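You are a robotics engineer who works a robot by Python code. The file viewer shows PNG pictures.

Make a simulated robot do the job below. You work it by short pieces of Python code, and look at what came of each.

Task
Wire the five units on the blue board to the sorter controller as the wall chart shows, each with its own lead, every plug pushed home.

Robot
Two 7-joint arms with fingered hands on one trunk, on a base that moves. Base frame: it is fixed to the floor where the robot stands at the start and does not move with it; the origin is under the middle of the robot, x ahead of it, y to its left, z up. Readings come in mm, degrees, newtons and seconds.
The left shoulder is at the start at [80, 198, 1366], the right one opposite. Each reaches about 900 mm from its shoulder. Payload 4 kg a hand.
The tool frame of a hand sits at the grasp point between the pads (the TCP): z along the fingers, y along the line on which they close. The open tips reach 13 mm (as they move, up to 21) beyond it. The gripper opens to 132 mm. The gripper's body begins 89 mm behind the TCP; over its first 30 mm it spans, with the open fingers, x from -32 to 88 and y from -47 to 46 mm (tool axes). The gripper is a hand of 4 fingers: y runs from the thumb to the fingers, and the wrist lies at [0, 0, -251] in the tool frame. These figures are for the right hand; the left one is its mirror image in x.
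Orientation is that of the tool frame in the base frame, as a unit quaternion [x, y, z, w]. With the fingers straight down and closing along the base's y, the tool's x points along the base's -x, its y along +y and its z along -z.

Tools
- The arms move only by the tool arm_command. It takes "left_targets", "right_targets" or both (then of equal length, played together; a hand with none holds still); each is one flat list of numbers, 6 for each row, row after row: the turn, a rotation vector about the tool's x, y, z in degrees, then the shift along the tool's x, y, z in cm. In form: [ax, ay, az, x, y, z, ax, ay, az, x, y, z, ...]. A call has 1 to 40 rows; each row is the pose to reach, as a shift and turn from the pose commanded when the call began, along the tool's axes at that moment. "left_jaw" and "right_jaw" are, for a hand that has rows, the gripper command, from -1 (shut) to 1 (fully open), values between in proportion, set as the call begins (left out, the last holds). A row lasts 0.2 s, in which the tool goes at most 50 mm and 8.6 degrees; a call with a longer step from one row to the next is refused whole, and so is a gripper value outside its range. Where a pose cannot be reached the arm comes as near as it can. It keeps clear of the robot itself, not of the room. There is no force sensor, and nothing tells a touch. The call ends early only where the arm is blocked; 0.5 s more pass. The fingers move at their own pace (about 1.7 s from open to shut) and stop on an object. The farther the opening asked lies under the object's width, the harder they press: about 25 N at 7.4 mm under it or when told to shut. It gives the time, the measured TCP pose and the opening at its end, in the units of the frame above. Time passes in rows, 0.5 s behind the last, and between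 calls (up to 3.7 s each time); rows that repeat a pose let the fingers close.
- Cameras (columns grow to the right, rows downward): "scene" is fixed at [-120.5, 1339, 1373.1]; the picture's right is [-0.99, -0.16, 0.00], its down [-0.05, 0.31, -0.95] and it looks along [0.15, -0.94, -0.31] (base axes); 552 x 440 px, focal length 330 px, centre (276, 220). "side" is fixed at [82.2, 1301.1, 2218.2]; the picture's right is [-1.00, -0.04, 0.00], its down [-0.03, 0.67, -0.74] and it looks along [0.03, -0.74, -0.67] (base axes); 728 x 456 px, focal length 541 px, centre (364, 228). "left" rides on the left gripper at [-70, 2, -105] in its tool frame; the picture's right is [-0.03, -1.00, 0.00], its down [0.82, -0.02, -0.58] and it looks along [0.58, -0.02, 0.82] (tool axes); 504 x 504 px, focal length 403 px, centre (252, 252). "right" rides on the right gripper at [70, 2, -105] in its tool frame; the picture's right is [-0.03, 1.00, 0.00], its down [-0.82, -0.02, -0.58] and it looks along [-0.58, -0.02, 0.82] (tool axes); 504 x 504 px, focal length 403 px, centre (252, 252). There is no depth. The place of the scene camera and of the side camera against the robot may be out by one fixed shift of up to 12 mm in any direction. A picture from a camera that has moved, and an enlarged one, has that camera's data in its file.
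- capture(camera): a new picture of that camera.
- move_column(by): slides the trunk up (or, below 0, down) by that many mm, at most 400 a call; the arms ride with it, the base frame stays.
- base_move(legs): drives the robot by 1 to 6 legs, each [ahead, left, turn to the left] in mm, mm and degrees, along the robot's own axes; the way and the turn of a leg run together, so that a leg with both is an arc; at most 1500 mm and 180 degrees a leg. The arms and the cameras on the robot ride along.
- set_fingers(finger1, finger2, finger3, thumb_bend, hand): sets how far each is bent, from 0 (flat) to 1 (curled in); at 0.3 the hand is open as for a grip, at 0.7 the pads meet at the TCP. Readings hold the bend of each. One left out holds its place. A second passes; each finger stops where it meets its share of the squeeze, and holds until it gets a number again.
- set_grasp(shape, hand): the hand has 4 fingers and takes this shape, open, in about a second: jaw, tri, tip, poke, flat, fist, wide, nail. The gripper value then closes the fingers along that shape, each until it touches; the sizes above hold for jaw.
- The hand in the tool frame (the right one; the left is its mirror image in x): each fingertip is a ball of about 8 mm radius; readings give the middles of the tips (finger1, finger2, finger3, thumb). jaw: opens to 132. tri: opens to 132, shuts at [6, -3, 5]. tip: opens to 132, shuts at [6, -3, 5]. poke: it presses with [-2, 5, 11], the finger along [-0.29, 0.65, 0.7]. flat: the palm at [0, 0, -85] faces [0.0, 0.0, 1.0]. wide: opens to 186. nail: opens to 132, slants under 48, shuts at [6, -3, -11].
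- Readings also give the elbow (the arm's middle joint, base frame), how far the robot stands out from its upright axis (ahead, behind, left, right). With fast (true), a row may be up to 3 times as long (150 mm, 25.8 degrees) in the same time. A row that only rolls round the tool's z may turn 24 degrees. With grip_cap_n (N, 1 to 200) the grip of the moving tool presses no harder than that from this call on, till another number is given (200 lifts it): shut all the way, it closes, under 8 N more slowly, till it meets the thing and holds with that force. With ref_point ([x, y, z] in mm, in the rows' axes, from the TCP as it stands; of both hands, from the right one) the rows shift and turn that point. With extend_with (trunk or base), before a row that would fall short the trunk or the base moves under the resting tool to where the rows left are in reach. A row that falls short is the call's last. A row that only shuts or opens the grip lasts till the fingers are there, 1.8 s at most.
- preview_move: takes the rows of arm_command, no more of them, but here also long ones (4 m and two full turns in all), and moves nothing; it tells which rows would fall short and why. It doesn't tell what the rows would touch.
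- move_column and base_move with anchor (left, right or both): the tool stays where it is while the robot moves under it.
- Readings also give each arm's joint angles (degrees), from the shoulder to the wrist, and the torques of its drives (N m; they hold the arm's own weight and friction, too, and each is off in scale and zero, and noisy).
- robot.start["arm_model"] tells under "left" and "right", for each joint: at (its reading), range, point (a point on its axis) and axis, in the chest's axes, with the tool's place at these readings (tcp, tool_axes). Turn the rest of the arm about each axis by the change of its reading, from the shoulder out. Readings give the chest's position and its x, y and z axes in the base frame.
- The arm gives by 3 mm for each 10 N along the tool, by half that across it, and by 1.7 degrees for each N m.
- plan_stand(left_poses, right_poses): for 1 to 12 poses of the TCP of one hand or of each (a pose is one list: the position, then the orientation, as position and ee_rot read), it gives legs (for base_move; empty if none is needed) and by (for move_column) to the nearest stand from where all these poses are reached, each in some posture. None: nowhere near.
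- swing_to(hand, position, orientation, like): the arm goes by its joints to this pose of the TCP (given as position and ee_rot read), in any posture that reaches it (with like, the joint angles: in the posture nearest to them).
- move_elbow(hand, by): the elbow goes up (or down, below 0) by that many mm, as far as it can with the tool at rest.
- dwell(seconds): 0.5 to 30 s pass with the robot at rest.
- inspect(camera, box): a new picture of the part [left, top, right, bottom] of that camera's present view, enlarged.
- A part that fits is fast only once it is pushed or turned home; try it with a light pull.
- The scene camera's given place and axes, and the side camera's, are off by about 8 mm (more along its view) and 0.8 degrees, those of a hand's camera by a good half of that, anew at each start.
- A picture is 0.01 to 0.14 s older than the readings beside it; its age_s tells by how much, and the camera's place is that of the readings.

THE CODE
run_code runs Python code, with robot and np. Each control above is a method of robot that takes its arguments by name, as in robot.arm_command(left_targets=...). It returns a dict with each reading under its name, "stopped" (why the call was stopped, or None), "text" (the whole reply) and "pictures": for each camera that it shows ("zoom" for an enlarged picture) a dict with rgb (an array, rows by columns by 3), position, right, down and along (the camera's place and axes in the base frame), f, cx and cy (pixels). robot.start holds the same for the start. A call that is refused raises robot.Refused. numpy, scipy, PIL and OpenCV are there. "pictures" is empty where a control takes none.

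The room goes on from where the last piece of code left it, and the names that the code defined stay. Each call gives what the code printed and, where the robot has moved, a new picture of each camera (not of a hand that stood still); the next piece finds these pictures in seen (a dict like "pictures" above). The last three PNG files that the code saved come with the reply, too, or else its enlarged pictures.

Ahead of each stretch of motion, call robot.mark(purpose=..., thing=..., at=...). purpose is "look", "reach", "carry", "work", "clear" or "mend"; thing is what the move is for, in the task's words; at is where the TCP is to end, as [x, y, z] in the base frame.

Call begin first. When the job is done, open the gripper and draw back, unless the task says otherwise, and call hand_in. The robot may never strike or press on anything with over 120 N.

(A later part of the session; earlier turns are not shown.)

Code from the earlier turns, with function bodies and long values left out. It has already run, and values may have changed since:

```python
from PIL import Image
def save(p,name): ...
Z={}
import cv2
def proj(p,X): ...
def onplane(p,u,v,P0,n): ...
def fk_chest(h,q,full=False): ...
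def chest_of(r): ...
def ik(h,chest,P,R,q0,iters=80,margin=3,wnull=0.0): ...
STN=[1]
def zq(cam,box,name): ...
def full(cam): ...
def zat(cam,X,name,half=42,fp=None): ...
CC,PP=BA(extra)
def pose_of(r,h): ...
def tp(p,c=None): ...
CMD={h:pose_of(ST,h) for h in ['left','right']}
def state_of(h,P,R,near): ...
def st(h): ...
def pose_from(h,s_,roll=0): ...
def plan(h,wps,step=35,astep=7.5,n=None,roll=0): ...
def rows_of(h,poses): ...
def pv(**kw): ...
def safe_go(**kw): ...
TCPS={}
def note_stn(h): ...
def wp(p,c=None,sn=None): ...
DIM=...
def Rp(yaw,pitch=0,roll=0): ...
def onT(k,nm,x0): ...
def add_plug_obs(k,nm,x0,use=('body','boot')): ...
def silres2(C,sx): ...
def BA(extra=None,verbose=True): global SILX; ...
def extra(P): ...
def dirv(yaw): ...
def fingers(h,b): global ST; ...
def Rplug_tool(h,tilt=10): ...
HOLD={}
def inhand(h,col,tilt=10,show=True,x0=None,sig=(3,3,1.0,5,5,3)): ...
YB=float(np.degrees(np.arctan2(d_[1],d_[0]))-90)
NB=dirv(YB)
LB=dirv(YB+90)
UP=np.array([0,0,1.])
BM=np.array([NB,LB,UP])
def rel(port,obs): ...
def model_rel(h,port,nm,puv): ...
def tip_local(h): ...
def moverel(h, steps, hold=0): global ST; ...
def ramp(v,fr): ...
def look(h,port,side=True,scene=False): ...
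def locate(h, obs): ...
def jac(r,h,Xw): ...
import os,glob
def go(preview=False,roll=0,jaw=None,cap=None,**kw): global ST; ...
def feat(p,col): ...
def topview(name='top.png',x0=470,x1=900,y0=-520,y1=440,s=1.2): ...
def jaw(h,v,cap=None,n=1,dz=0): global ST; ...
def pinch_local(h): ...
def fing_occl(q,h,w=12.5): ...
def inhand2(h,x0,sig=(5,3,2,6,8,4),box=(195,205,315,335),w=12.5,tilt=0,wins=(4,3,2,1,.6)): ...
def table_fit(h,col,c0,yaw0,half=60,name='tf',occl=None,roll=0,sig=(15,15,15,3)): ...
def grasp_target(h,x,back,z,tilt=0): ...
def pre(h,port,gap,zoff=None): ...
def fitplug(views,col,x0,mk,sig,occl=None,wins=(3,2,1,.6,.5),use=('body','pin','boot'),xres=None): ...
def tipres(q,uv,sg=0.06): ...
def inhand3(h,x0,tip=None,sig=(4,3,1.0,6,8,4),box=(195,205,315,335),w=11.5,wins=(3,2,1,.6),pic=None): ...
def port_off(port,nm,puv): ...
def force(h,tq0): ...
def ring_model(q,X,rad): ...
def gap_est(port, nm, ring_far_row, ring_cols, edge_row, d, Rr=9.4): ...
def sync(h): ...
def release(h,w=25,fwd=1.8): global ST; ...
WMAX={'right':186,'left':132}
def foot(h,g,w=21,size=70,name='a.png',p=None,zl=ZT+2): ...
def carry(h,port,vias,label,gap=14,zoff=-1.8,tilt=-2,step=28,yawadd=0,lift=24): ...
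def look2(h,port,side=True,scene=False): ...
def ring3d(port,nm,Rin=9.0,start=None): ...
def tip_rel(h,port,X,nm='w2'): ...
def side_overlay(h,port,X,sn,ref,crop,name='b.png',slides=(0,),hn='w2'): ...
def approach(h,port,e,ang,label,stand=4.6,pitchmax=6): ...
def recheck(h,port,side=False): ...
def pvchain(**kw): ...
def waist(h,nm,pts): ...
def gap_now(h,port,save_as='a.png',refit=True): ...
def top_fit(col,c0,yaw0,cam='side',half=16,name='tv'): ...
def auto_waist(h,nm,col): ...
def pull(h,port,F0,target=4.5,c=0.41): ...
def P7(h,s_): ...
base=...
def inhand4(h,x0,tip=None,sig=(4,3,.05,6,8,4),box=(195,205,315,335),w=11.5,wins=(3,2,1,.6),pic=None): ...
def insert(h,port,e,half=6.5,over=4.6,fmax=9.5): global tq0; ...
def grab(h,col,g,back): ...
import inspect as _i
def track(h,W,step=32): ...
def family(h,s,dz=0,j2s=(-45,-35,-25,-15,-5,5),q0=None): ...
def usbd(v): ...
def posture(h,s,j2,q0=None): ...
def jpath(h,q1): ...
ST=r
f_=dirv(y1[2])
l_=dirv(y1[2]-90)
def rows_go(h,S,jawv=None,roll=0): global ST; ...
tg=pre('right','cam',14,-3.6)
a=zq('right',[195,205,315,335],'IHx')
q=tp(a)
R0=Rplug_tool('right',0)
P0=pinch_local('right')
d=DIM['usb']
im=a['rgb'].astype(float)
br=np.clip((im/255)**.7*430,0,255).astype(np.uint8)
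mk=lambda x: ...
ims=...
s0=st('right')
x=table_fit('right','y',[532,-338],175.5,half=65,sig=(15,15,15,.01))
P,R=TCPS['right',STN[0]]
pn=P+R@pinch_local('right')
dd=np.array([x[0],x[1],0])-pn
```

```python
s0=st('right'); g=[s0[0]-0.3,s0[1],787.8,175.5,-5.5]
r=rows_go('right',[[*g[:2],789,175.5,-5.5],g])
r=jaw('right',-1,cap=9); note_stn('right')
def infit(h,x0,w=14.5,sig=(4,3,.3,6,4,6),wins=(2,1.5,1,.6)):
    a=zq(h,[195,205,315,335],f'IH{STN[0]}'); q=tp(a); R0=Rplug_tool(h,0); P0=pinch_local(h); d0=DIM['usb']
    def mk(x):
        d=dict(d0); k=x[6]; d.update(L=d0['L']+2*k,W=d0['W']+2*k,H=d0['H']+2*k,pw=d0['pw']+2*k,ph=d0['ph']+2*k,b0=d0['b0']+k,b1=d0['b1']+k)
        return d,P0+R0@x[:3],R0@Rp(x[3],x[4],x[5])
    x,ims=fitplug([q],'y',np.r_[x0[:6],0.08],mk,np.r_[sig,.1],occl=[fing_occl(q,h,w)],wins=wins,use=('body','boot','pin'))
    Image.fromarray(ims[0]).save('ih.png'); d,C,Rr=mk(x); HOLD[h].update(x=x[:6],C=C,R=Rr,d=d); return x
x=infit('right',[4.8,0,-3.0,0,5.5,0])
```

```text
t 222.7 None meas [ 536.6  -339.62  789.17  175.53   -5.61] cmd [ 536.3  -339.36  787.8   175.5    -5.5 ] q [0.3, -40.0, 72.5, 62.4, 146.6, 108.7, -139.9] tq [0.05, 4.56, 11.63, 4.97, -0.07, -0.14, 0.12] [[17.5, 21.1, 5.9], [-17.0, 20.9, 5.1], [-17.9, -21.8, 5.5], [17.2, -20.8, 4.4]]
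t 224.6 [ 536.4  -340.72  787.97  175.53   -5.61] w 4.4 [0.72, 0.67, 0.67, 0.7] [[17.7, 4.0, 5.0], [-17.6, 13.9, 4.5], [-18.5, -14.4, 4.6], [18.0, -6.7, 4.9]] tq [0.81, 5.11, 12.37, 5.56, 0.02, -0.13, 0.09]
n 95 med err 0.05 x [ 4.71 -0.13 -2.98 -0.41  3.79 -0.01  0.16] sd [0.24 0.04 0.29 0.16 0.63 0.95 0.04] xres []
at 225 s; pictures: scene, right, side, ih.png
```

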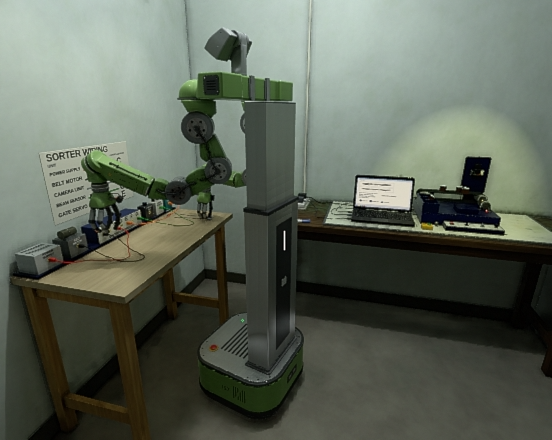

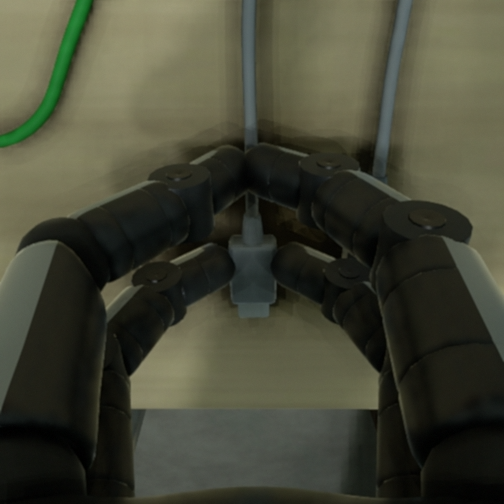

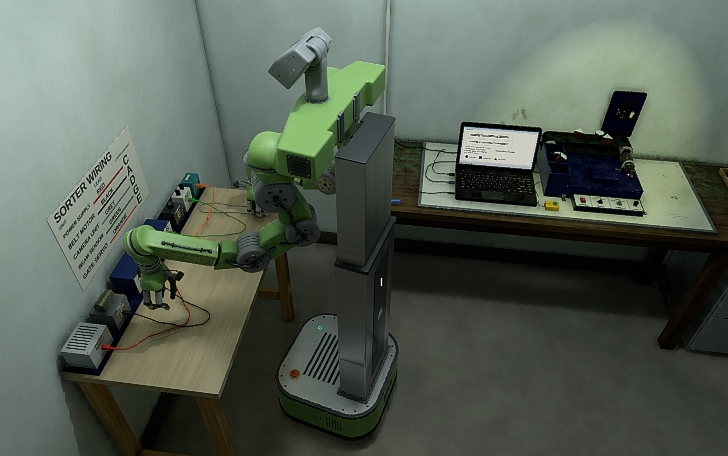

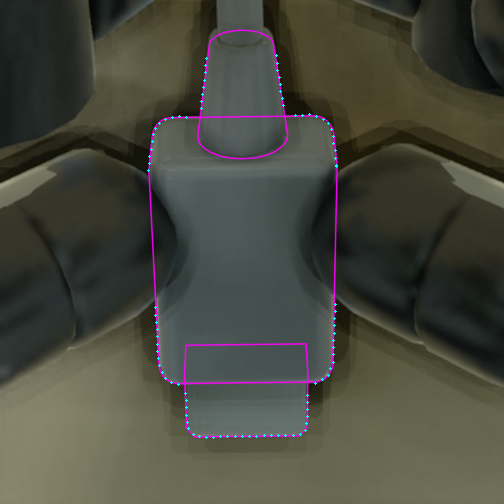

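```python
robot.mark(purpose='carry',thing='grey lead plug to the camera unit',at=[round(v) for v in pose_from('right',np.array([*tg,YB,-4]))[0]])
s0=st('right')
r=rows_go('right',[[s0[0],s0[1],z,s0[3],s0[4]] for z in (790.5,795,802,808)])
note_stn('right')
x=infit('right',HOLD['right']['x'])
```

```text
t 225.8 None meas [ 535.51 -340.37  810.53  175.64   -5.73] cmd [ 536.3  -339.36  808.    175.5    -5.5 ] q [0.3, -41.7, 75.5, 63.7, 144.8, 112.3, -141.7] tq [0.69, 5.56, 12.12, 5.22, -0.09, 0.02, 0.06] [[17.7, 4.0, 5.0], [-17.6, 13.9, 4.5], [-18.5, -14.4, 4.6], [18.0, -6.7, 4.9]]
n 95 med err 0.03 x [ 4.68 -0.15 -2.99 -0.4   4.73  0.02  0.1 ] sd [0.24 0.04 0.29 0.15 0.55 0.93 0.03] xres []
at 226 s; pictures: scene, right, side, ih.png
```

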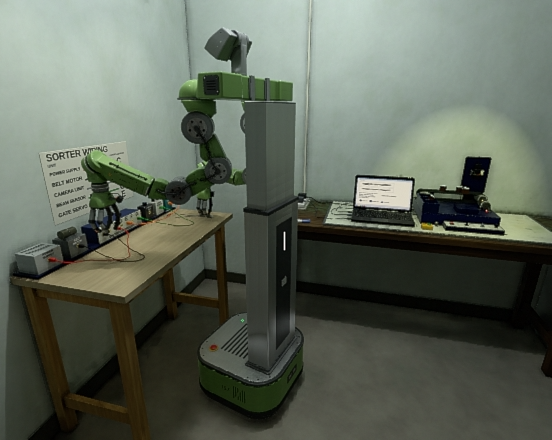

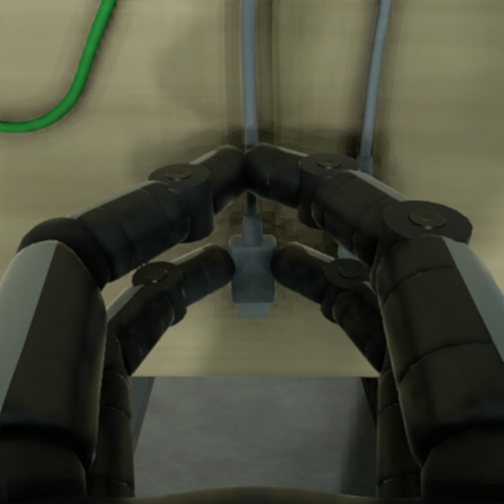

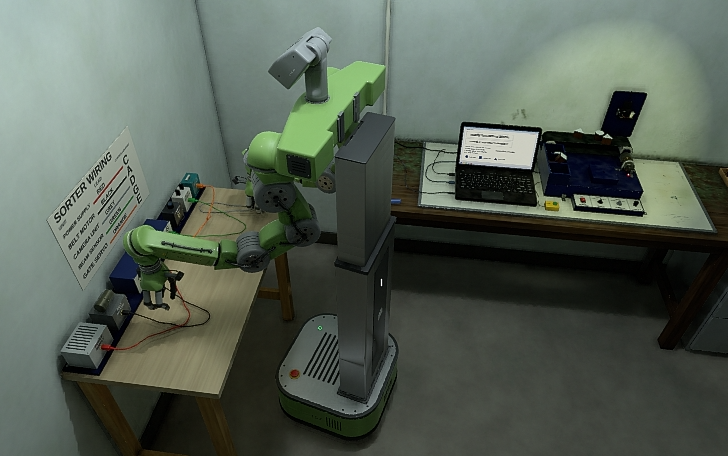

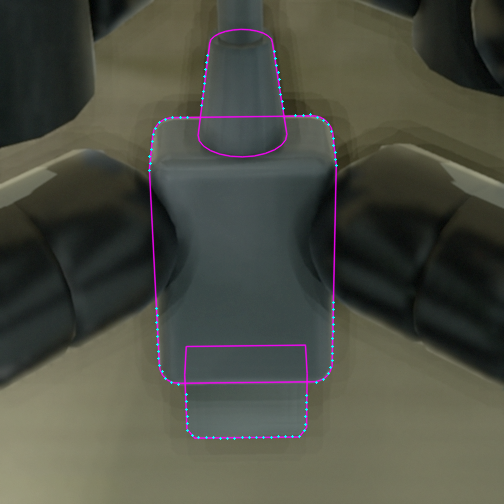

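```python
tg=pre('right','cam',14,-3.0); print(tg)
vias=[[534,-325,826,163,-5],[540,-290,845,128,-5],[585,-252,860,75,-4.5],[660,-240,868,25,-4.5],[745,-256,864,0,-4.5],[785,-264,843,YB,-4.5]]
W=vias+[[*tg,YB,-4.5],[*(tg+27*NB),YB,-5]]
poses,_=plan('right',W,step=28); cp_,cR=chest_of(ST)
for adv in (0,35,50):
    q=np.array(ST['right_joint angles']); ch=(cp_+cR[:,0]*adv,cR)
    for P,R in poses: q,ep,er=ik('right',ch,P,R,q)
    print(adv,q.round(0),round(ep,1),round(er,1))
    # on to the second grey plug
    for t in np.linspace(0,1,30)[1:]:
        s_=(1-t)*np.array([800,-266,880,YB,-4.5])+t*np.array([546,-383,830,176,-5.5]); q,ep,er=ik('right',ch,*pose_from('right',s_),q)
    print('   y2',q.round(0),round(ep,1),fk_chest('right',q,True)[2][2].round(0))
pvchain(right=W)
```

```text
[ 798.68 -266.18  832.32]
0 [-16.  61.  -4.  24. 147. 105.  59.] 0.1 0.0
   y2 [   6.  -34.   75.   61.  142.  118. -151.] 0.0 [ -15. -187. -138.]
35 [-17.  41.  12.  40. 138. 122.  51.] 0.0 0.0
   y2 [   7.  -42.   74.   70.  142.  119. -152.] 0.0 [ -33. -184. -124.]
50 [-17.  35.  16.  44. 136. 126.  49.] 0.0 0.0
   y2 [   7.  -47.   76.   72.  142.  118. -152.] 0.0 [ -42. -182. -115.]
['right hand would fall short: row 6, 7, 8 (row 6: joint 4, 7 at its end (1 is at the shoulder); short by 16.0 mm and 127.0 degrees; another posture of the arm reaches the last pose; with extend_with the robot looks for a place from which the rows are in reach)']
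at 226 s; pictures: scene, side
```

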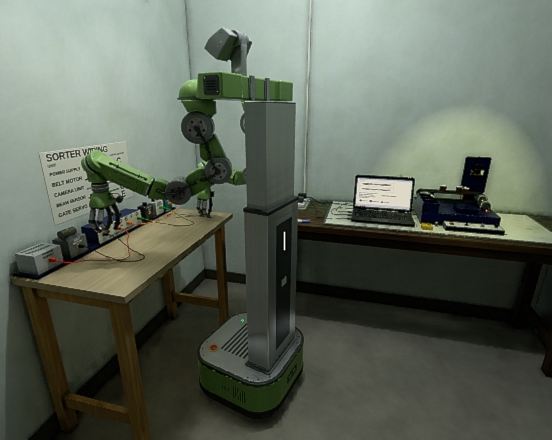

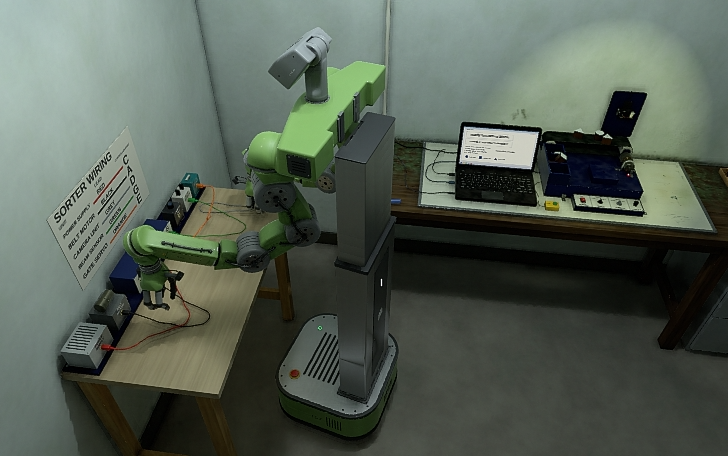

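```python
r=base([[32,0,0]])
vias=[[556,-328,828,163,-5],[555,-292,847,128,-5],[592,-252,861,75,-4.5],[662,-240,868,25,-4.5],[745,-256,864,2,-4.5],[785,-264,843,-3,-4.5]]
W=vias+[[*tg,-3.5,-4.5]]
poses,_=plan('right',W,step=28); rw=np.array(rows_of('right',poses)).reshape(-1,6); print(rw[-6:].round(1), np.abs(np.diff(rw[:,:3],axis=0)).max())
pv(right=dict(wps=W,step=28))
```

```text
227.3 None [246.5, -30.2, -19.5] [251.0, -32.3, 1306.3] [770.59 226.02 922.64 353.46   0.13] [ 566.78 -351.7   807.    175.76   -5.5 ]
[[-14.3  -0.1 163.3   9.7 -11.   -5. ]
 [-14.9   0.  169.8  12.4 -10.8  -4.6]
 [-15.3   0.1 174.5  14.9 -10.6  -4. ]
 [-15.5   0.1 177.5  17.1 -10.4  -2.5]
 [-15.6   0.1 178.4  18.6 -10.3  -1.2]
 [-15.6   0.1 178.6  19.2 -10.2  -0.7]] 7.262599999999992
28 rows | OK
at 228 s; pictures: scene, right, left, side
```

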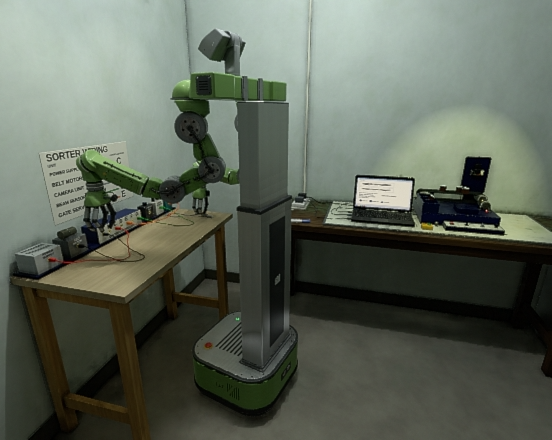

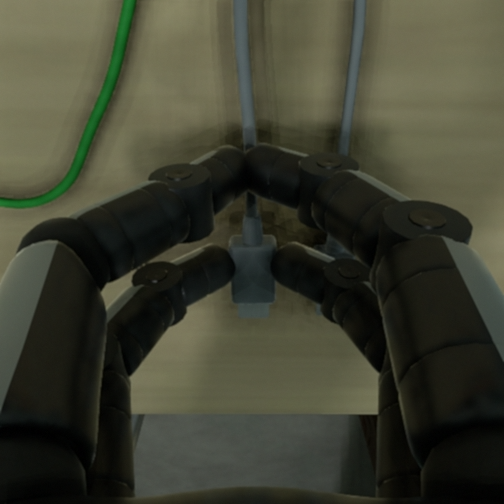

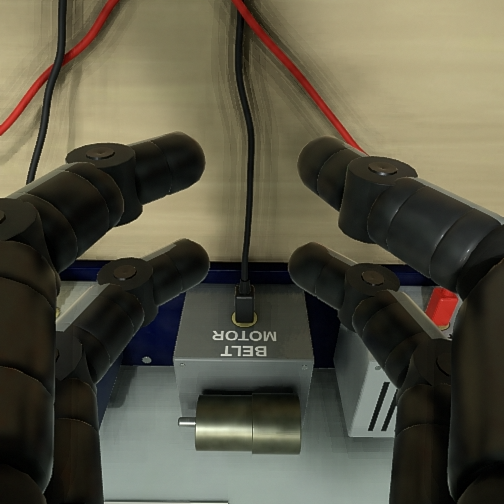

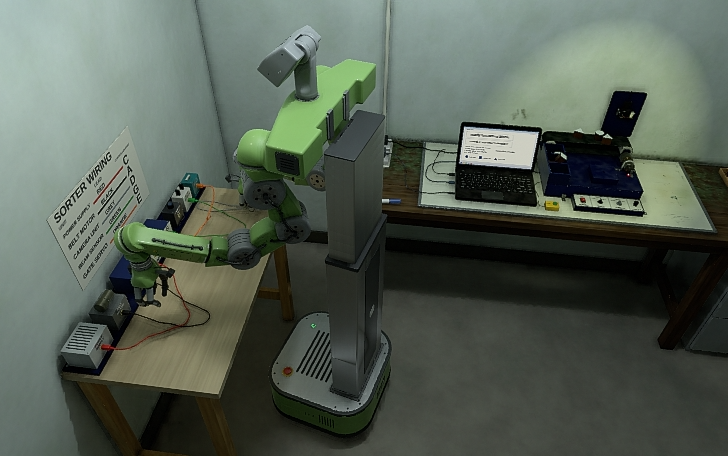

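```python
r=safe_go(right=dict(wps=W,step=28))
look2('right','cam',scene=True)
x=infit('right',HOLD['right']['x'])
```

```text
28 rows t 233.5 stopped None
right meas [ 798.17 -263.77  835.31   -3.56   -4.47] cmd [ 798.68 -266.18  832.32   -3.5    -4.5 ] q [-17.0, 29.4, 20.8, 48.3, 133.8, 129.2, 44.9] tq [0.75, 17.09, 13.67, 5.16, 0.02, -0.05, 0.06] 
  w 4.1 wide [[17.7, 4.0, 5.0], [-17.6, 13.9, 4.5], [-18.5, -14.4, 4.6], [18.0, -6.7, 4.9]]
n 92 med err 0.06 x [ 4.88 -0.1  -2.98 -0.09  4.54 -0.59  0.12] sd [0.24 0.04 0.29 0.15 0.69 1.04 0.04] xres []
at 234 s; pictures: scene, right, side, b.png, c.png, ih.png
```

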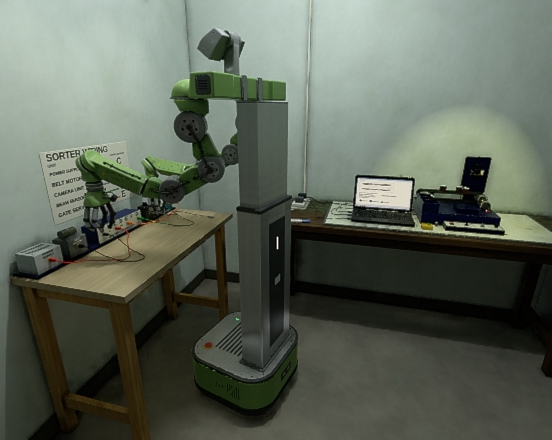

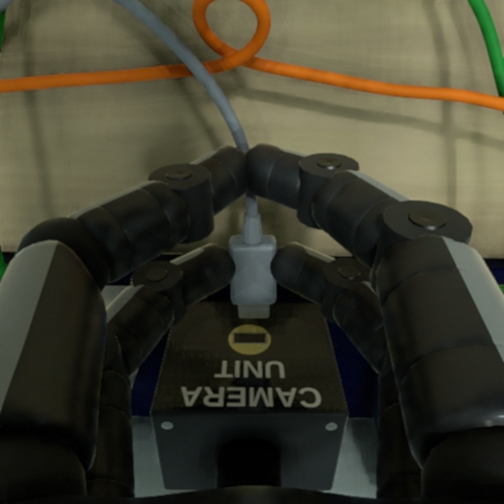

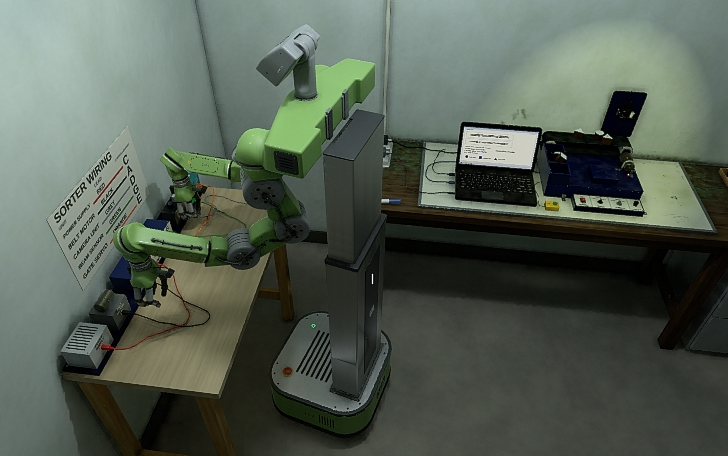

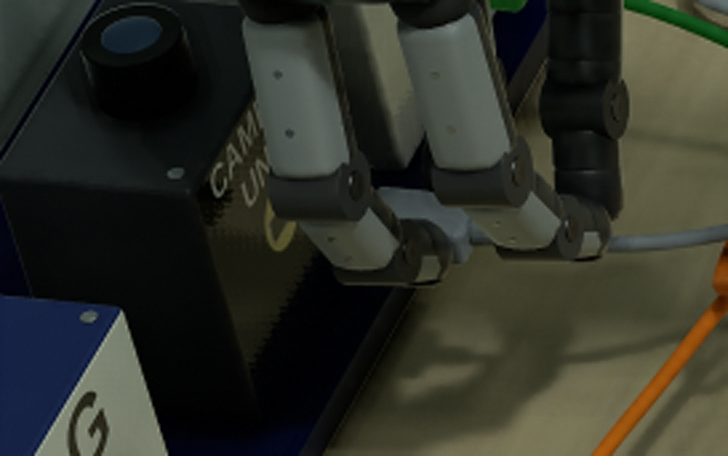

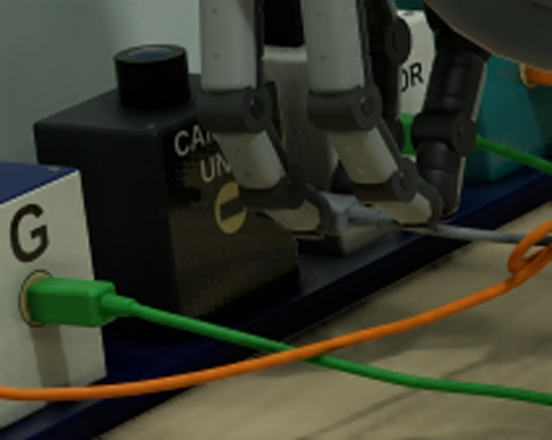

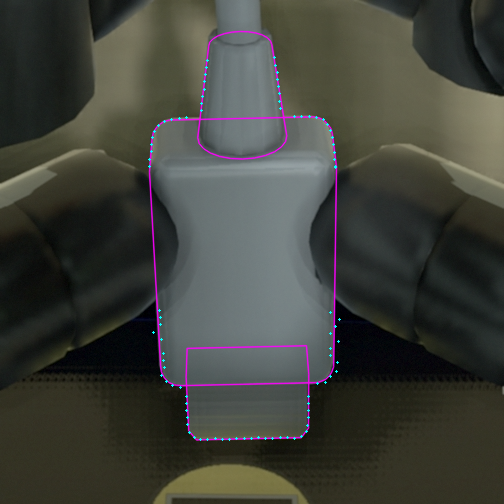

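```python
im=Z['w2']['rgb'].astype(float); lo,hi=np.percentile(im,(1,99)); Image.fromarray(np.clip((im-lo)/(hi-lo)*255,0,255).astype(np.uint8)).save('a.png')
c=proj(wp(Z['w2']),PP['cam']); print(c)
os.remove('ih.png')
```

```text
[229.48 322.  ]
at 234 s; pictures: a.png
```

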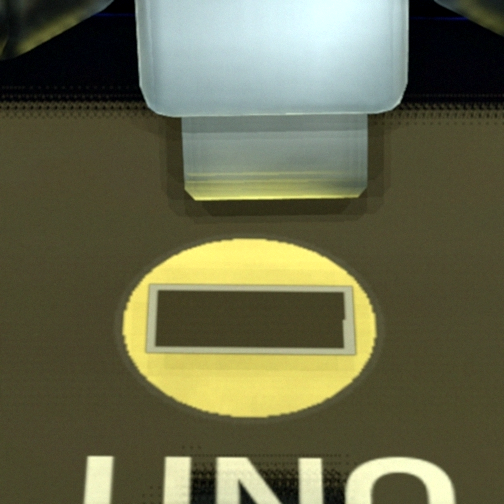

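```python
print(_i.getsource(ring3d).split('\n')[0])
X=ring3d('cam','w2',start=(250,324)); e,ang=tip_rel('right','cam',X)
q=wp(Z['w2'])
cs=[(157,290),(344,291),(345,348),(155,347)]
print(np.array([BM@(onplane(q,u,v,X,NB)-X) for u,v in cs]))
# tongue's front top edge
P,R=TCPS['right',STN[0]]; H=HOLD['right']; C=P+R@H['C']; Rr=R@H['R']
print(np.array([Rr.T@(onplane(q,u,v,C+Rr[:,2]*1.6,Rr[:,2])-C) for u,v in [(193,200),(359,197),(185,190),(367,188),(183,118),(367,115)]]))
side_overlay('right','cam',X,'d5',None,(330,150,570,300),name='b.png')
side_overlay('right','cam',X,'s5',('cam',(231,208)),(200,150,440,270),name='c.png')
```

```text
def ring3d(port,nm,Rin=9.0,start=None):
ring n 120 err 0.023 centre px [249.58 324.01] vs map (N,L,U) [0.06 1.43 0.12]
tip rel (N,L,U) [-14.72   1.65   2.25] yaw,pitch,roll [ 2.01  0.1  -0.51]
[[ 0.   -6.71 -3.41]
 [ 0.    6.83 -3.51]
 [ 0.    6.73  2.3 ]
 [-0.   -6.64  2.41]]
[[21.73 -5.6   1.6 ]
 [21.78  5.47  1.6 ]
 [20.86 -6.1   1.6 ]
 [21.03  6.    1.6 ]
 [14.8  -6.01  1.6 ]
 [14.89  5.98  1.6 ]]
at 234 s; pictures: b.png, c.png
```

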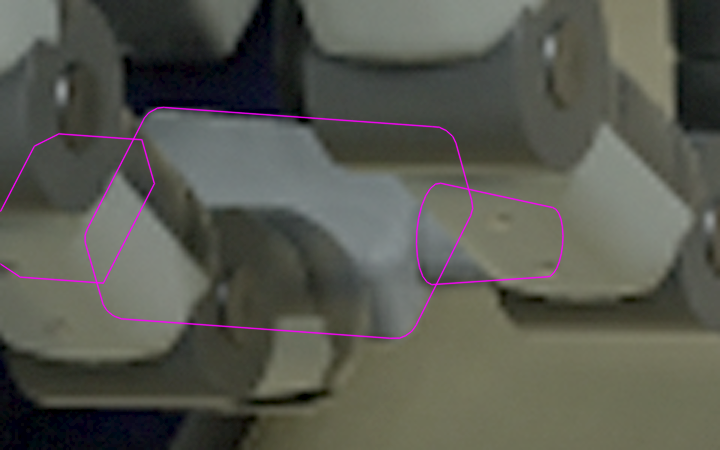

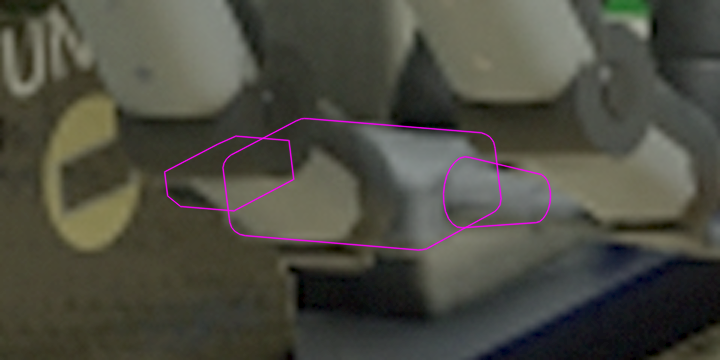

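```python
r=approach('right','cam',e,ang,'grey lead plug into the camera unit',stand=4.2)
X,e,ang=recheck('right','cam')
```

```text
t 234.5 stopped None meas-cmd (N,L,U) [1.08 0.61 3.36] tips [[-17.6, 13.9, 4.5], [-18.5, -14.4, 4.6]] tq [0.92, 17.29, 13.6, 5.13, -0.05, 0.09, 0.05]
ring n 91 err 0.025 centre px [268.1  273.39] vs map (N,L,U) [0.88 1.01 0.11]
tip rel (N,L,U) [-3.35 -1.01  0.35] yaw,pitch,roll [ 0.26 -0.15 -0.09]
at 235 s; pictures: scene, right, side, a.png
```

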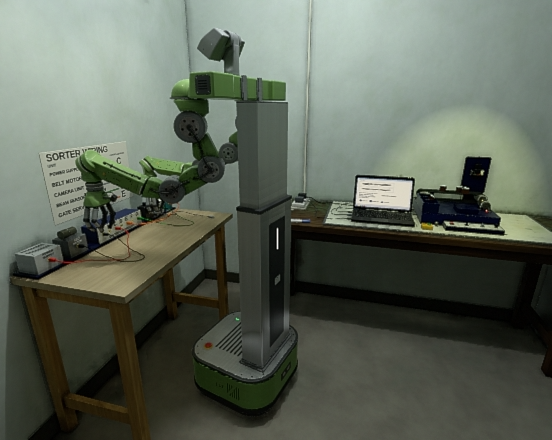

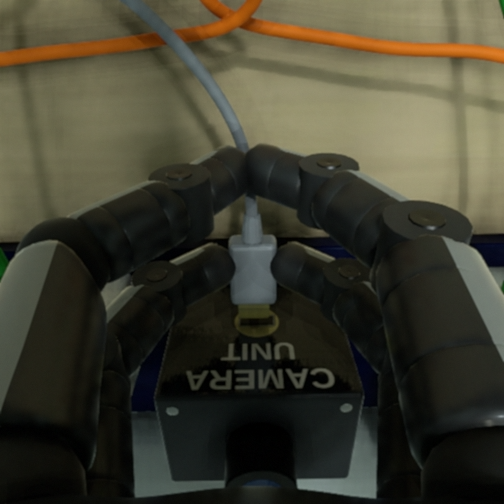

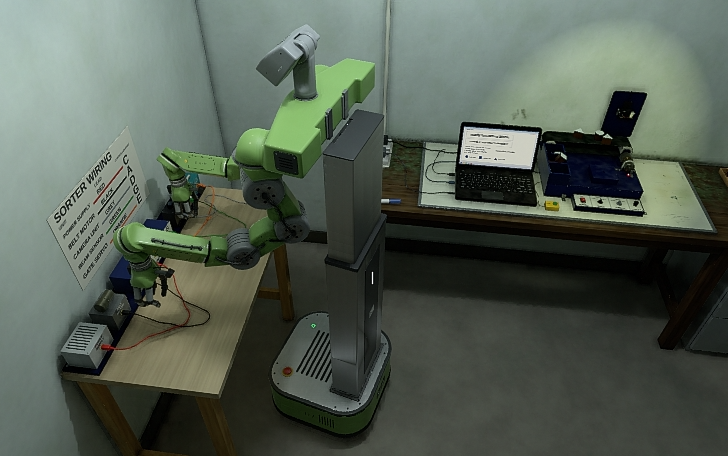

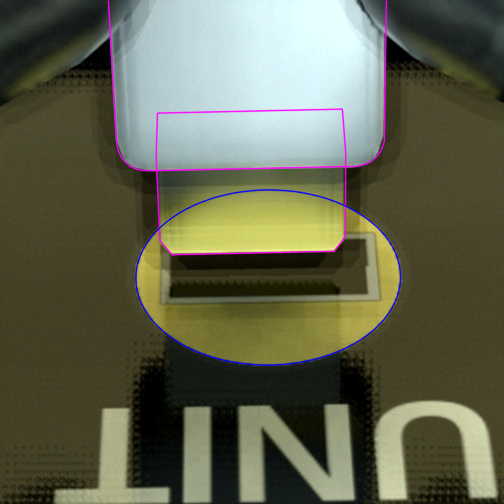

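```python
def ustate(h,port):
    note_stn(h); infit(h,HOLD[h]['x'],sig=(3,2,.05,4,1.5,5),wins=(2.5,1.5,1,.6)) if False else None
    a=zq(h,[195,205,315,335],f'IH{STN[0]}'); q=tp(a); R0=Rplug_tool(h,0); P0=pinch_local(h); d=HOLD[h]['d']
    mk=lambda x:(d,P0+R0@x[:3],R0@Rp(x[3],x[4],x[5]))
    x,ims=fitplug([q],'y',HOLD[h]['x'],mk,np.array([3,2,.05,4,1.2,5]),occl=[fing_occl(q,h,14)],wins=(2,1.5,1,.6),use=('body','boot'))
    _,C,Rr=mk(x); HOLD[h].update(x=x,C=C,R=Rr)
    return gap_now(h,port,refit=False)
tq0=np.array(ST['right_joint torques'])
dl,du=-e[1],-e[2]
r=moverel('right',[(0.6,dl*.9,du),(1.6,dl,du),(3.2,dl,du),(5.2,dl,du),(7.2,dl,du)]); F=force('right',tq0)
gp=ustate('right','cam')
```

```text
t 235.8 stopped None meas-cmd (N,L,U) [-2.52  1.53  2.6 ] tips [[-17.6, 13.9, 4.5], [-18.5, -14.4, 4.6]] tq [1.59, 19.5, 14.04, 5.59, -0.15, -0.72, 0.06]
force by hand (N,L,U) [ 4.58 -0.21 -1.98]
n 64 med err 0.09 x [ 4.7   0.09 -2.98  1.17  5.49 -0.42] sd [0.1  0.05 0.05 0.21 0.88 1.2 ] xres []
ring n 87 err 0.024 centre px [278.65 283.91] vs map (N,L,U) [-0.42  1.76  0.07]
GAP 7.56
tip rel (N,L,U) [ 1.53  0.11 -0.17] yaw,pitch,roll [1.14 0.75 0.33]
at 236 s; pictures: scene, right, side, a.png
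```

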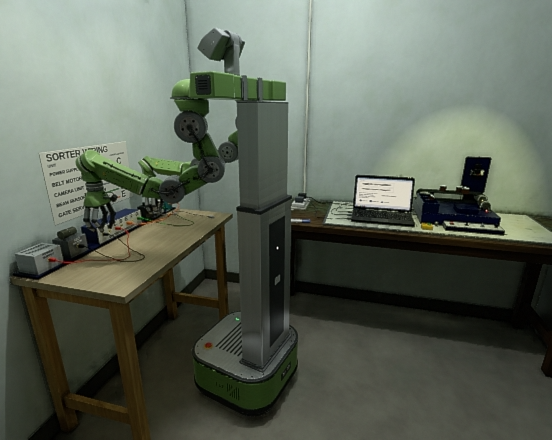

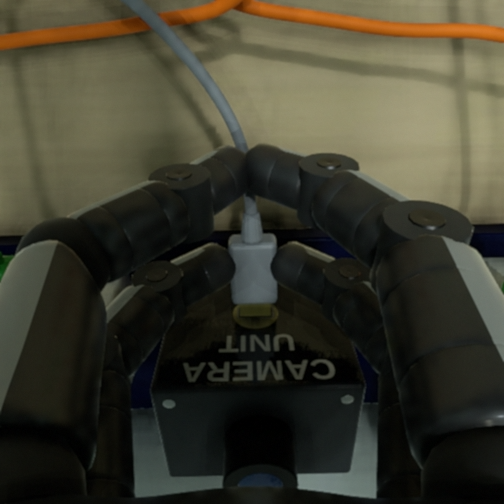

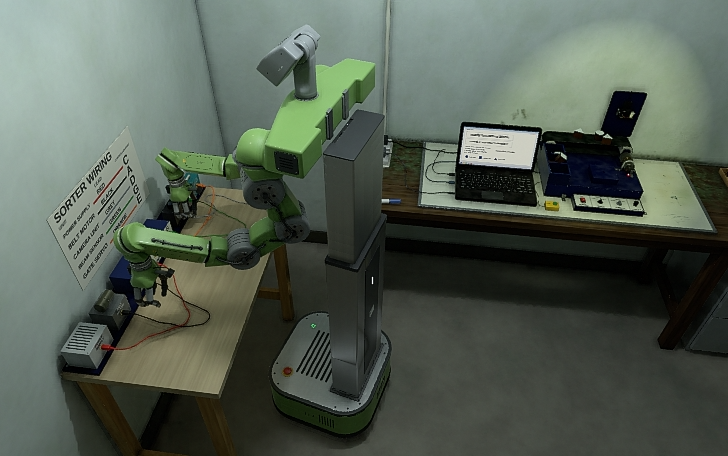

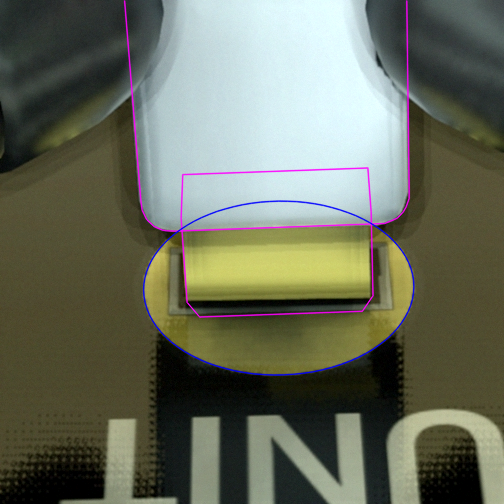

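```python
r=moverel('right',[(1.6,0,0),(3.4,0,0),(5.2,0,0)]); F=force('right',tq0)
gp=ustate('right','cam')
```

```text
t 236.8 stopped None meas-cmd (N,L,U) [-0.78  0.09  1.82] tips [[-18.7, 11.6, 4.1], [-18.0, -10.6, 4.7]] tq [0.69, 19.11, 14.36, 5.92, -0.2, -0.38, 0.0]
force by hand (N,L,U) [ 2.51 -0.31  0.3 ]
n 60 med err 0.14 x [ 4.5  -0.   -2.98  0.58  4.97 -1.73] sd [0.12 0.08 0.05 0.31 1.04 1.21] xres []
ring n 76 err 0.029 centre px [269.22 287.73] vs map (N,L,U) [ 0.12  1.01 -0.34]
GAP 2.03
tip rel (N,L,U) [ 7.49 -0.11 -0.92] yaw,pitch,roll [ 0.35  0.18 -1.22]
at 237 s; pictures: scene, right, side, a.png
```

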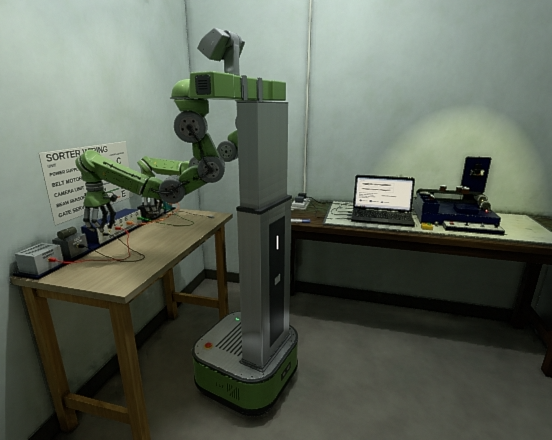

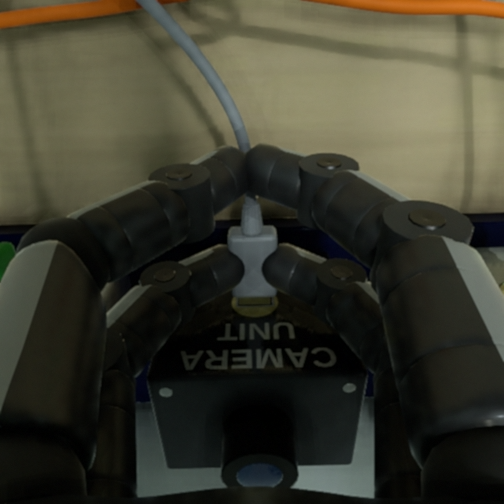

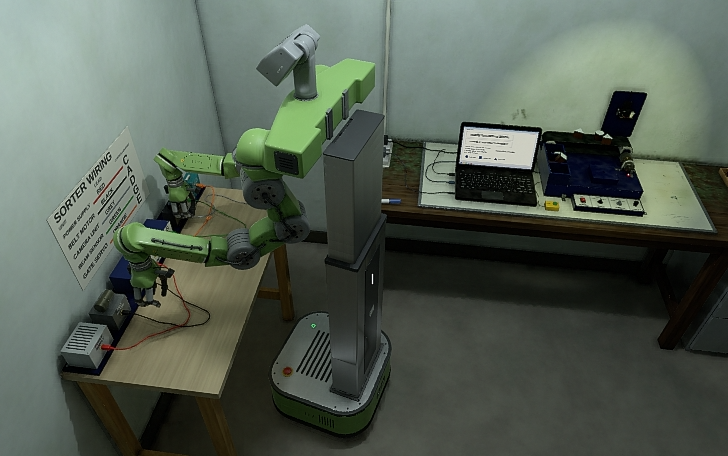

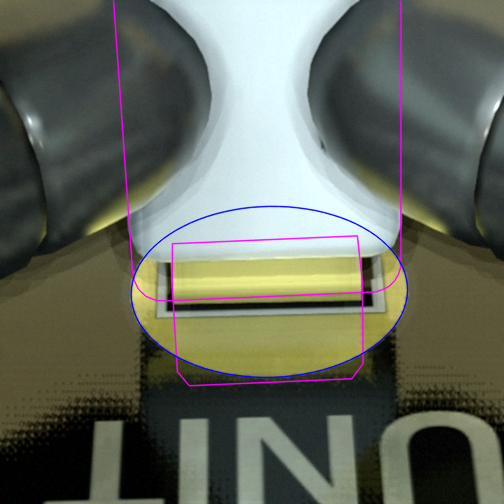

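```python
X=ring3d('cam','w2')
a=zq('right',[195,205,315,335],'IHx'); q=wp(a); d=HOLD['right']['d']
def mkp(x):
    R_=Rp(YB+x[1],x[2],x[3]); T=X+x[4]*UP+x[5]*LB
    return d,T-R_[:,0]*(x[0]+d['L']/2),R_
P,R=TCPS['right',STN[0]]
occ=[o for o in fing_occl(tp(a),'right',11)]
x,ims=fitplug([q],'y',[5.3,0.5,0,0,0,0],mkp,np.array([3,3,4,3,.3,.5]),occl=[occ],wins=(2,1.5,1,.6),use=('body','boot'))
Image.fromarray(ims[0]).save('a.png'); xs=x
_,C,Rr=mkp(x); print('plug centre rel pinch (N,L,U)',BM@(C-(P+R@pinch_local('right'))))
HOLD['right'].update(C=R.T@(C-P),R=R.T@Rr)
full('side'); full('scene'); zat('side',PP['cam']-20*NB,'d5',14); zat('scene',PP['cam']-20*NB,'s5',14)
side_overlay('right','cam',X,'d5',None,(280,140,520,290),name='b.png')
side_overlay('right','cam',X,'s5',('cam',(231,208)),(180,150,420,270),name='c.png')
```

```text
ring n 76 err 0.029 centre px [269.22 287.73] vs map (N,L,U) [ 0.12  1.01 -0.34]
n 55 med err 0.12 x [ 4.48  0.53  3.42  0.28 -0.15 -0.04] sd [0.41 0.26 2.41 1.45 0.27 0.14] xres []
plug centre rel pinch (N,L,U) [ 1.2   0.05 -3.54]
at 237 s; pictures: a.png, b.png, c.png
```

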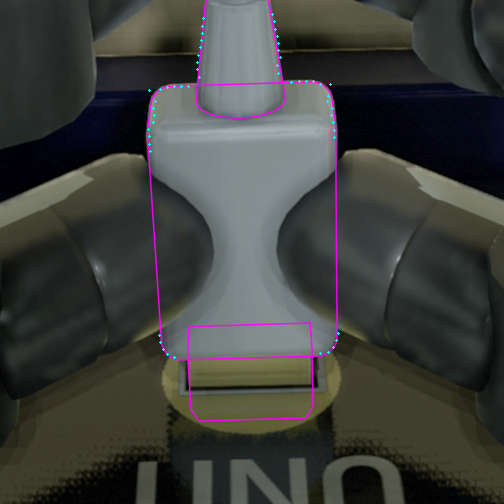

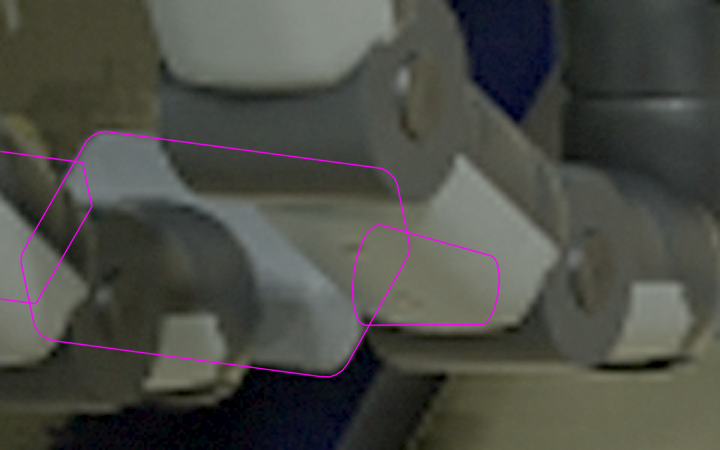

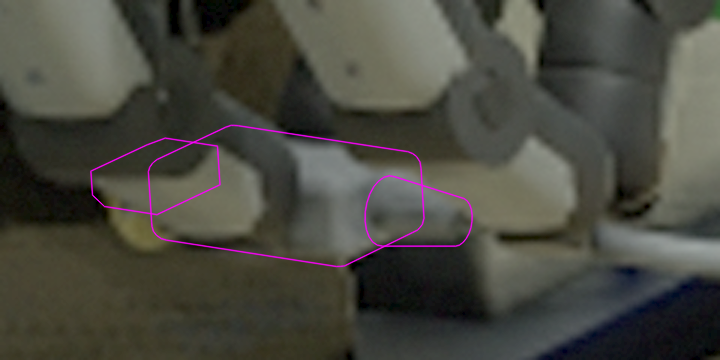

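```python
def moverel_j(h,steps,jawv,cap=None):
    global ST
    P0,R0=CMD[h]; poses=[(P0+BM.T@np.array(s_,float),R0) for s_ in steps]
    args={h+'_targets':rows_of(h,poses),h+'_jaw':jawv}
    if cap: args['grip_cap_n']=cap
    r=robot.arm_command(**args); ST=r; STN[0]+=1; CMD[h]=poses[-1]; P,R=pose_of(r,h)
    print('t',r['clock'],r['stopped'],'meas-cmd',BM@(P-CMD[h][0]),r[h+'_fingertips'],'tq',r[h+'_joint torques']); return r
def inslot(h,port,x0,w=11,name='a.png'):
    note_stn(h); zat(h,PP[port]-3*NB,'w2',42); X=ring3d(port,'w2')
    a=zq(h,[195,205,315,335],'IHx'); q=wp(a); d=HOLD[h]['d']
    def mkp(x):
        R_=Rp(YB+x[1],x[2],x[3]); T=X+x[4]*UP+x[5]*LB
        return d,T-R_[:,0]*(x[0]+d['L']/2),R_
    P,R=TCPS[h,STN[0]]
    x,ims=fitplug([q],'y',x0,mkp,np.array([3,3,4,3,.3,.5]),occl=[fing_occl(tp(a),h,w)],wins=(4,3,2,1.5,1,.6),use=('body','boot'))
    Image.fromarray(ims[0]).save(name); _,C,Rr=mkp(x); rel=BM@(C-(P+R@pinch_local(h))); print('gap',x[0].round(2),'plug centre rel pinch (N,L,U)',rel)
    HOLD[h].update(C=R.T@(C-P),R=R.T@Rr); return x,rel
robot.mark(purpose='mend',thing='grey lead plug, slipped in the grip',at=[round(v) for v in CMD['right'][0]+BM.T@[-5,0,-4.8]])
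r=moverel_j('right',[(-0.8,0,0),(-1.6,0,-.3),(-3.5,0,-2.8),(-5,0,-4.8)],-1+2*23/WMAX['right'])
xs,rel=inslot('right','cam',[4.5,0.5,2,0,0,0],w=19.5)
```

```text
t 238.8 None meas-cmd [-0.47  0.52  2.31] [[17.6, 20.4, 4.8], [-17.7, 19.5, 5.9], [-18.2, -19.9, 4.9], [18.1, -19.5, 4.6]] tq [0.42, 17.73, 13.28, 4.99, 0.0, 0.02, 0.06]
ring n 73 err 0.023 centre px [270.94 292.41] vs map (N,L,U) [ 0.62  1.18 -0.2 ]
n 98 med err 0.17 x [6.24 1.21 0.75 5.45 0.16 0.2 ] sd [0.42 0.34 1.91 1.58 0.29 0.16] xres []
gap 6.24 plug centre rel pinch (N,L,U) [4.41 0.03 2.3 ]
at 239 s; pictures: scene, right, side, a.png
```

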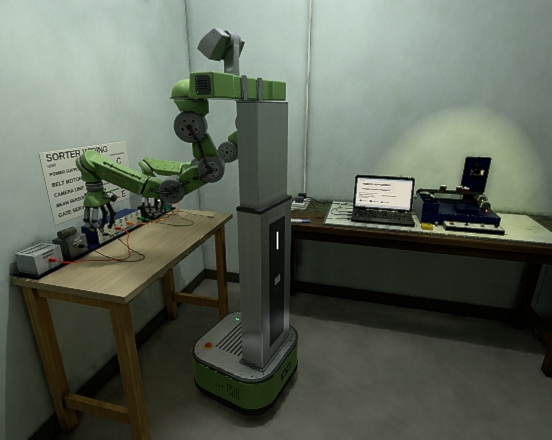

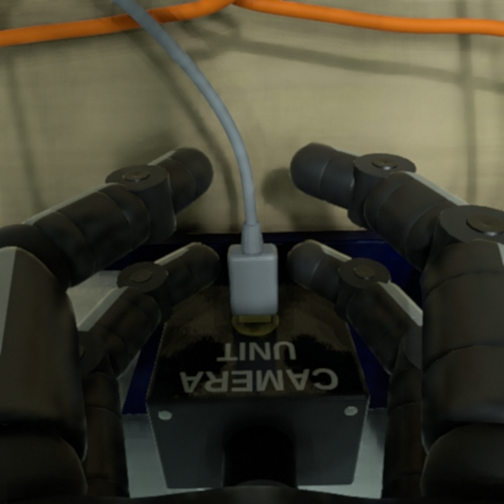

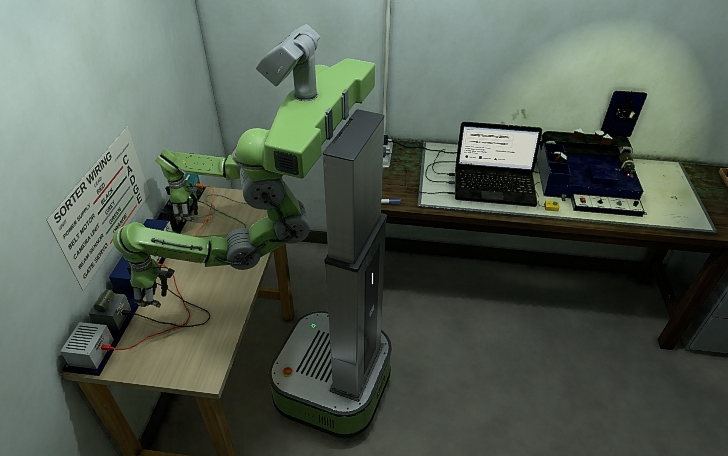

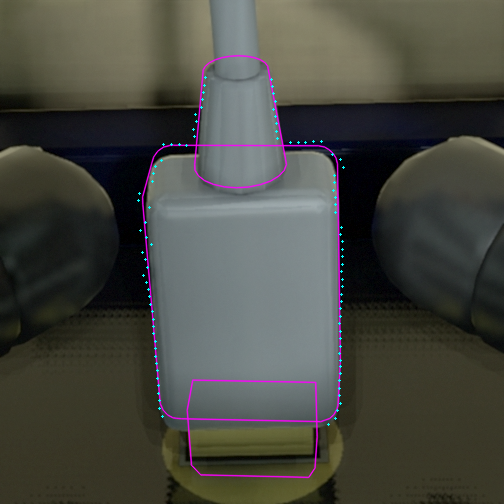

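```python
_feat0=feat
def feat(p,col):
    if col=='w':
        lab=cv2.cvtColor(p['rgb'],cv2.COLOR_RGB2LAB).astype(np.float32); rgb=p['rgb'].astype(np.float32)
        return cv2.GaussianBlur(rgb[...,2]*1.5-rgb[...,0]*.5,(0,0),1.2)
    return _feat0(p,col)
def inslot(h,port,x0,w=11,name='a.png',col='w',wins=(2,1.5,1,.6)):
    note_stn(h); zat(h,PP[port]-3*NB,'w2',42); X=ring3d(port,'w2')
    a=zq(h,[195,205,315,335],'IHx'); q=wp(a); d=HOLD[h]['d']
    def mkp(x):
        R_=Rp(YB+x[1],x[2],x[3]); T=X+x[4]*UP+x[5]*LB
        return d,T-R_[:,0]*(x[0]+d['L']/2),R_
    P,R=TCPS[h,STN[0]]
    x,ims=fitplug([q],col,x0,mkp,np.array([3,3,4,3,.3,.5]),occl=[fing_occl(tp(a),h,w)],wins=wins,use=('body','boot'))
    Image.fromarray(ims[0]).save(name); _,C,Rr=mkp(x); rel=BM@(C-(P+R@pinch_local(h))); print('gap',x[0].round(2),'plug centre rel pinch (N,L,U)',rel)
    HOLD[h].update(C=R.T@(C-P),R=R.T@Rr); return x,rel
xs,rel=inslot('right','cam',[5,0.5,0,0,0,0],w=19.5)
```

```text
ring n 73 err 0.024 centre px [270.85 292.44] vs map (N,L,U) [ 0.69  1.17 -0.28]
n 104 med err 0.02 x [ 5.22  0.49  1.2   0.3   0.09 -0.13] sd [0.19 0.3  0.89 0.79 0.25 0.15] xres []
gap 5.22 plug centre rel pinch (N,L,U) [ 5.49 -0.06  2.02]
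at 239 s; pictures: a.png
```

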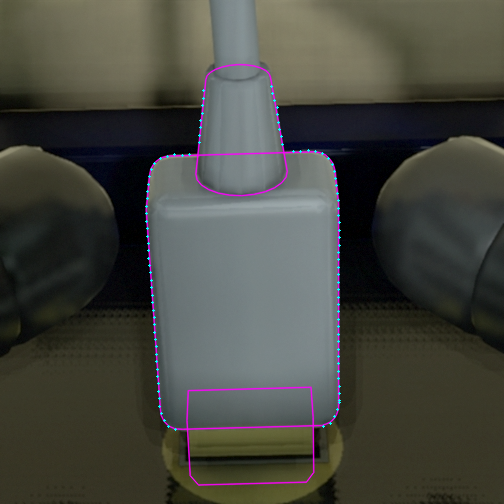

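```python
r=moverel_j('right',[(0.7,0,0.9)]*2,-1,cap=200)
t=r['right_fingertips']
if t[1][1]-t[2][1]>28.5: r=jaw('right',-1)
xs,rel=inslot('right','cam',xs,w=13)
```

```text
t 239.6 None meas-cmd [-0.39 -0.31  1.01] [[18.1, 11.5, 4.3], [-18.1, 15.9, 4.9], [-18.0, -15.6, 5.3], [18.3, -10.0, 5.8]] tq [0.49, 18.25, 13.28, 5.12, 0.01, -0.03, 0.1]
t 240.9 [ 816.89 -267.95  826.93   -5.65   -4.73] w 0.1 [0.71, 0.67, 0.68, 0.7] [[18.4, 5.3, 6.5], [-18.9, 13.7, 5.4], [-18.3, -12.0, 3.8], [17.6, -1.0, 4.7]] tq [2.09, 19.33, 14.27, 5.56, -0.31, -0.19, 0.07]
ring n 73 err 0.023 centre px [268.86 287.66] vs map (N,L,U) [ 0.59  0.99 -0.87]
n 62 med err 0.03 x [ 5.    0.02  2.66 -0.08  0.17 -0.01] sd [0.35 0.2  1.64 1.24 0.26 0.1 ] xres []
gap 5.0 plug centre rel pinch (N,L,U) [5.07 0.91 1.38]
at 241 s; pictures: scene, right, side, a.png
```

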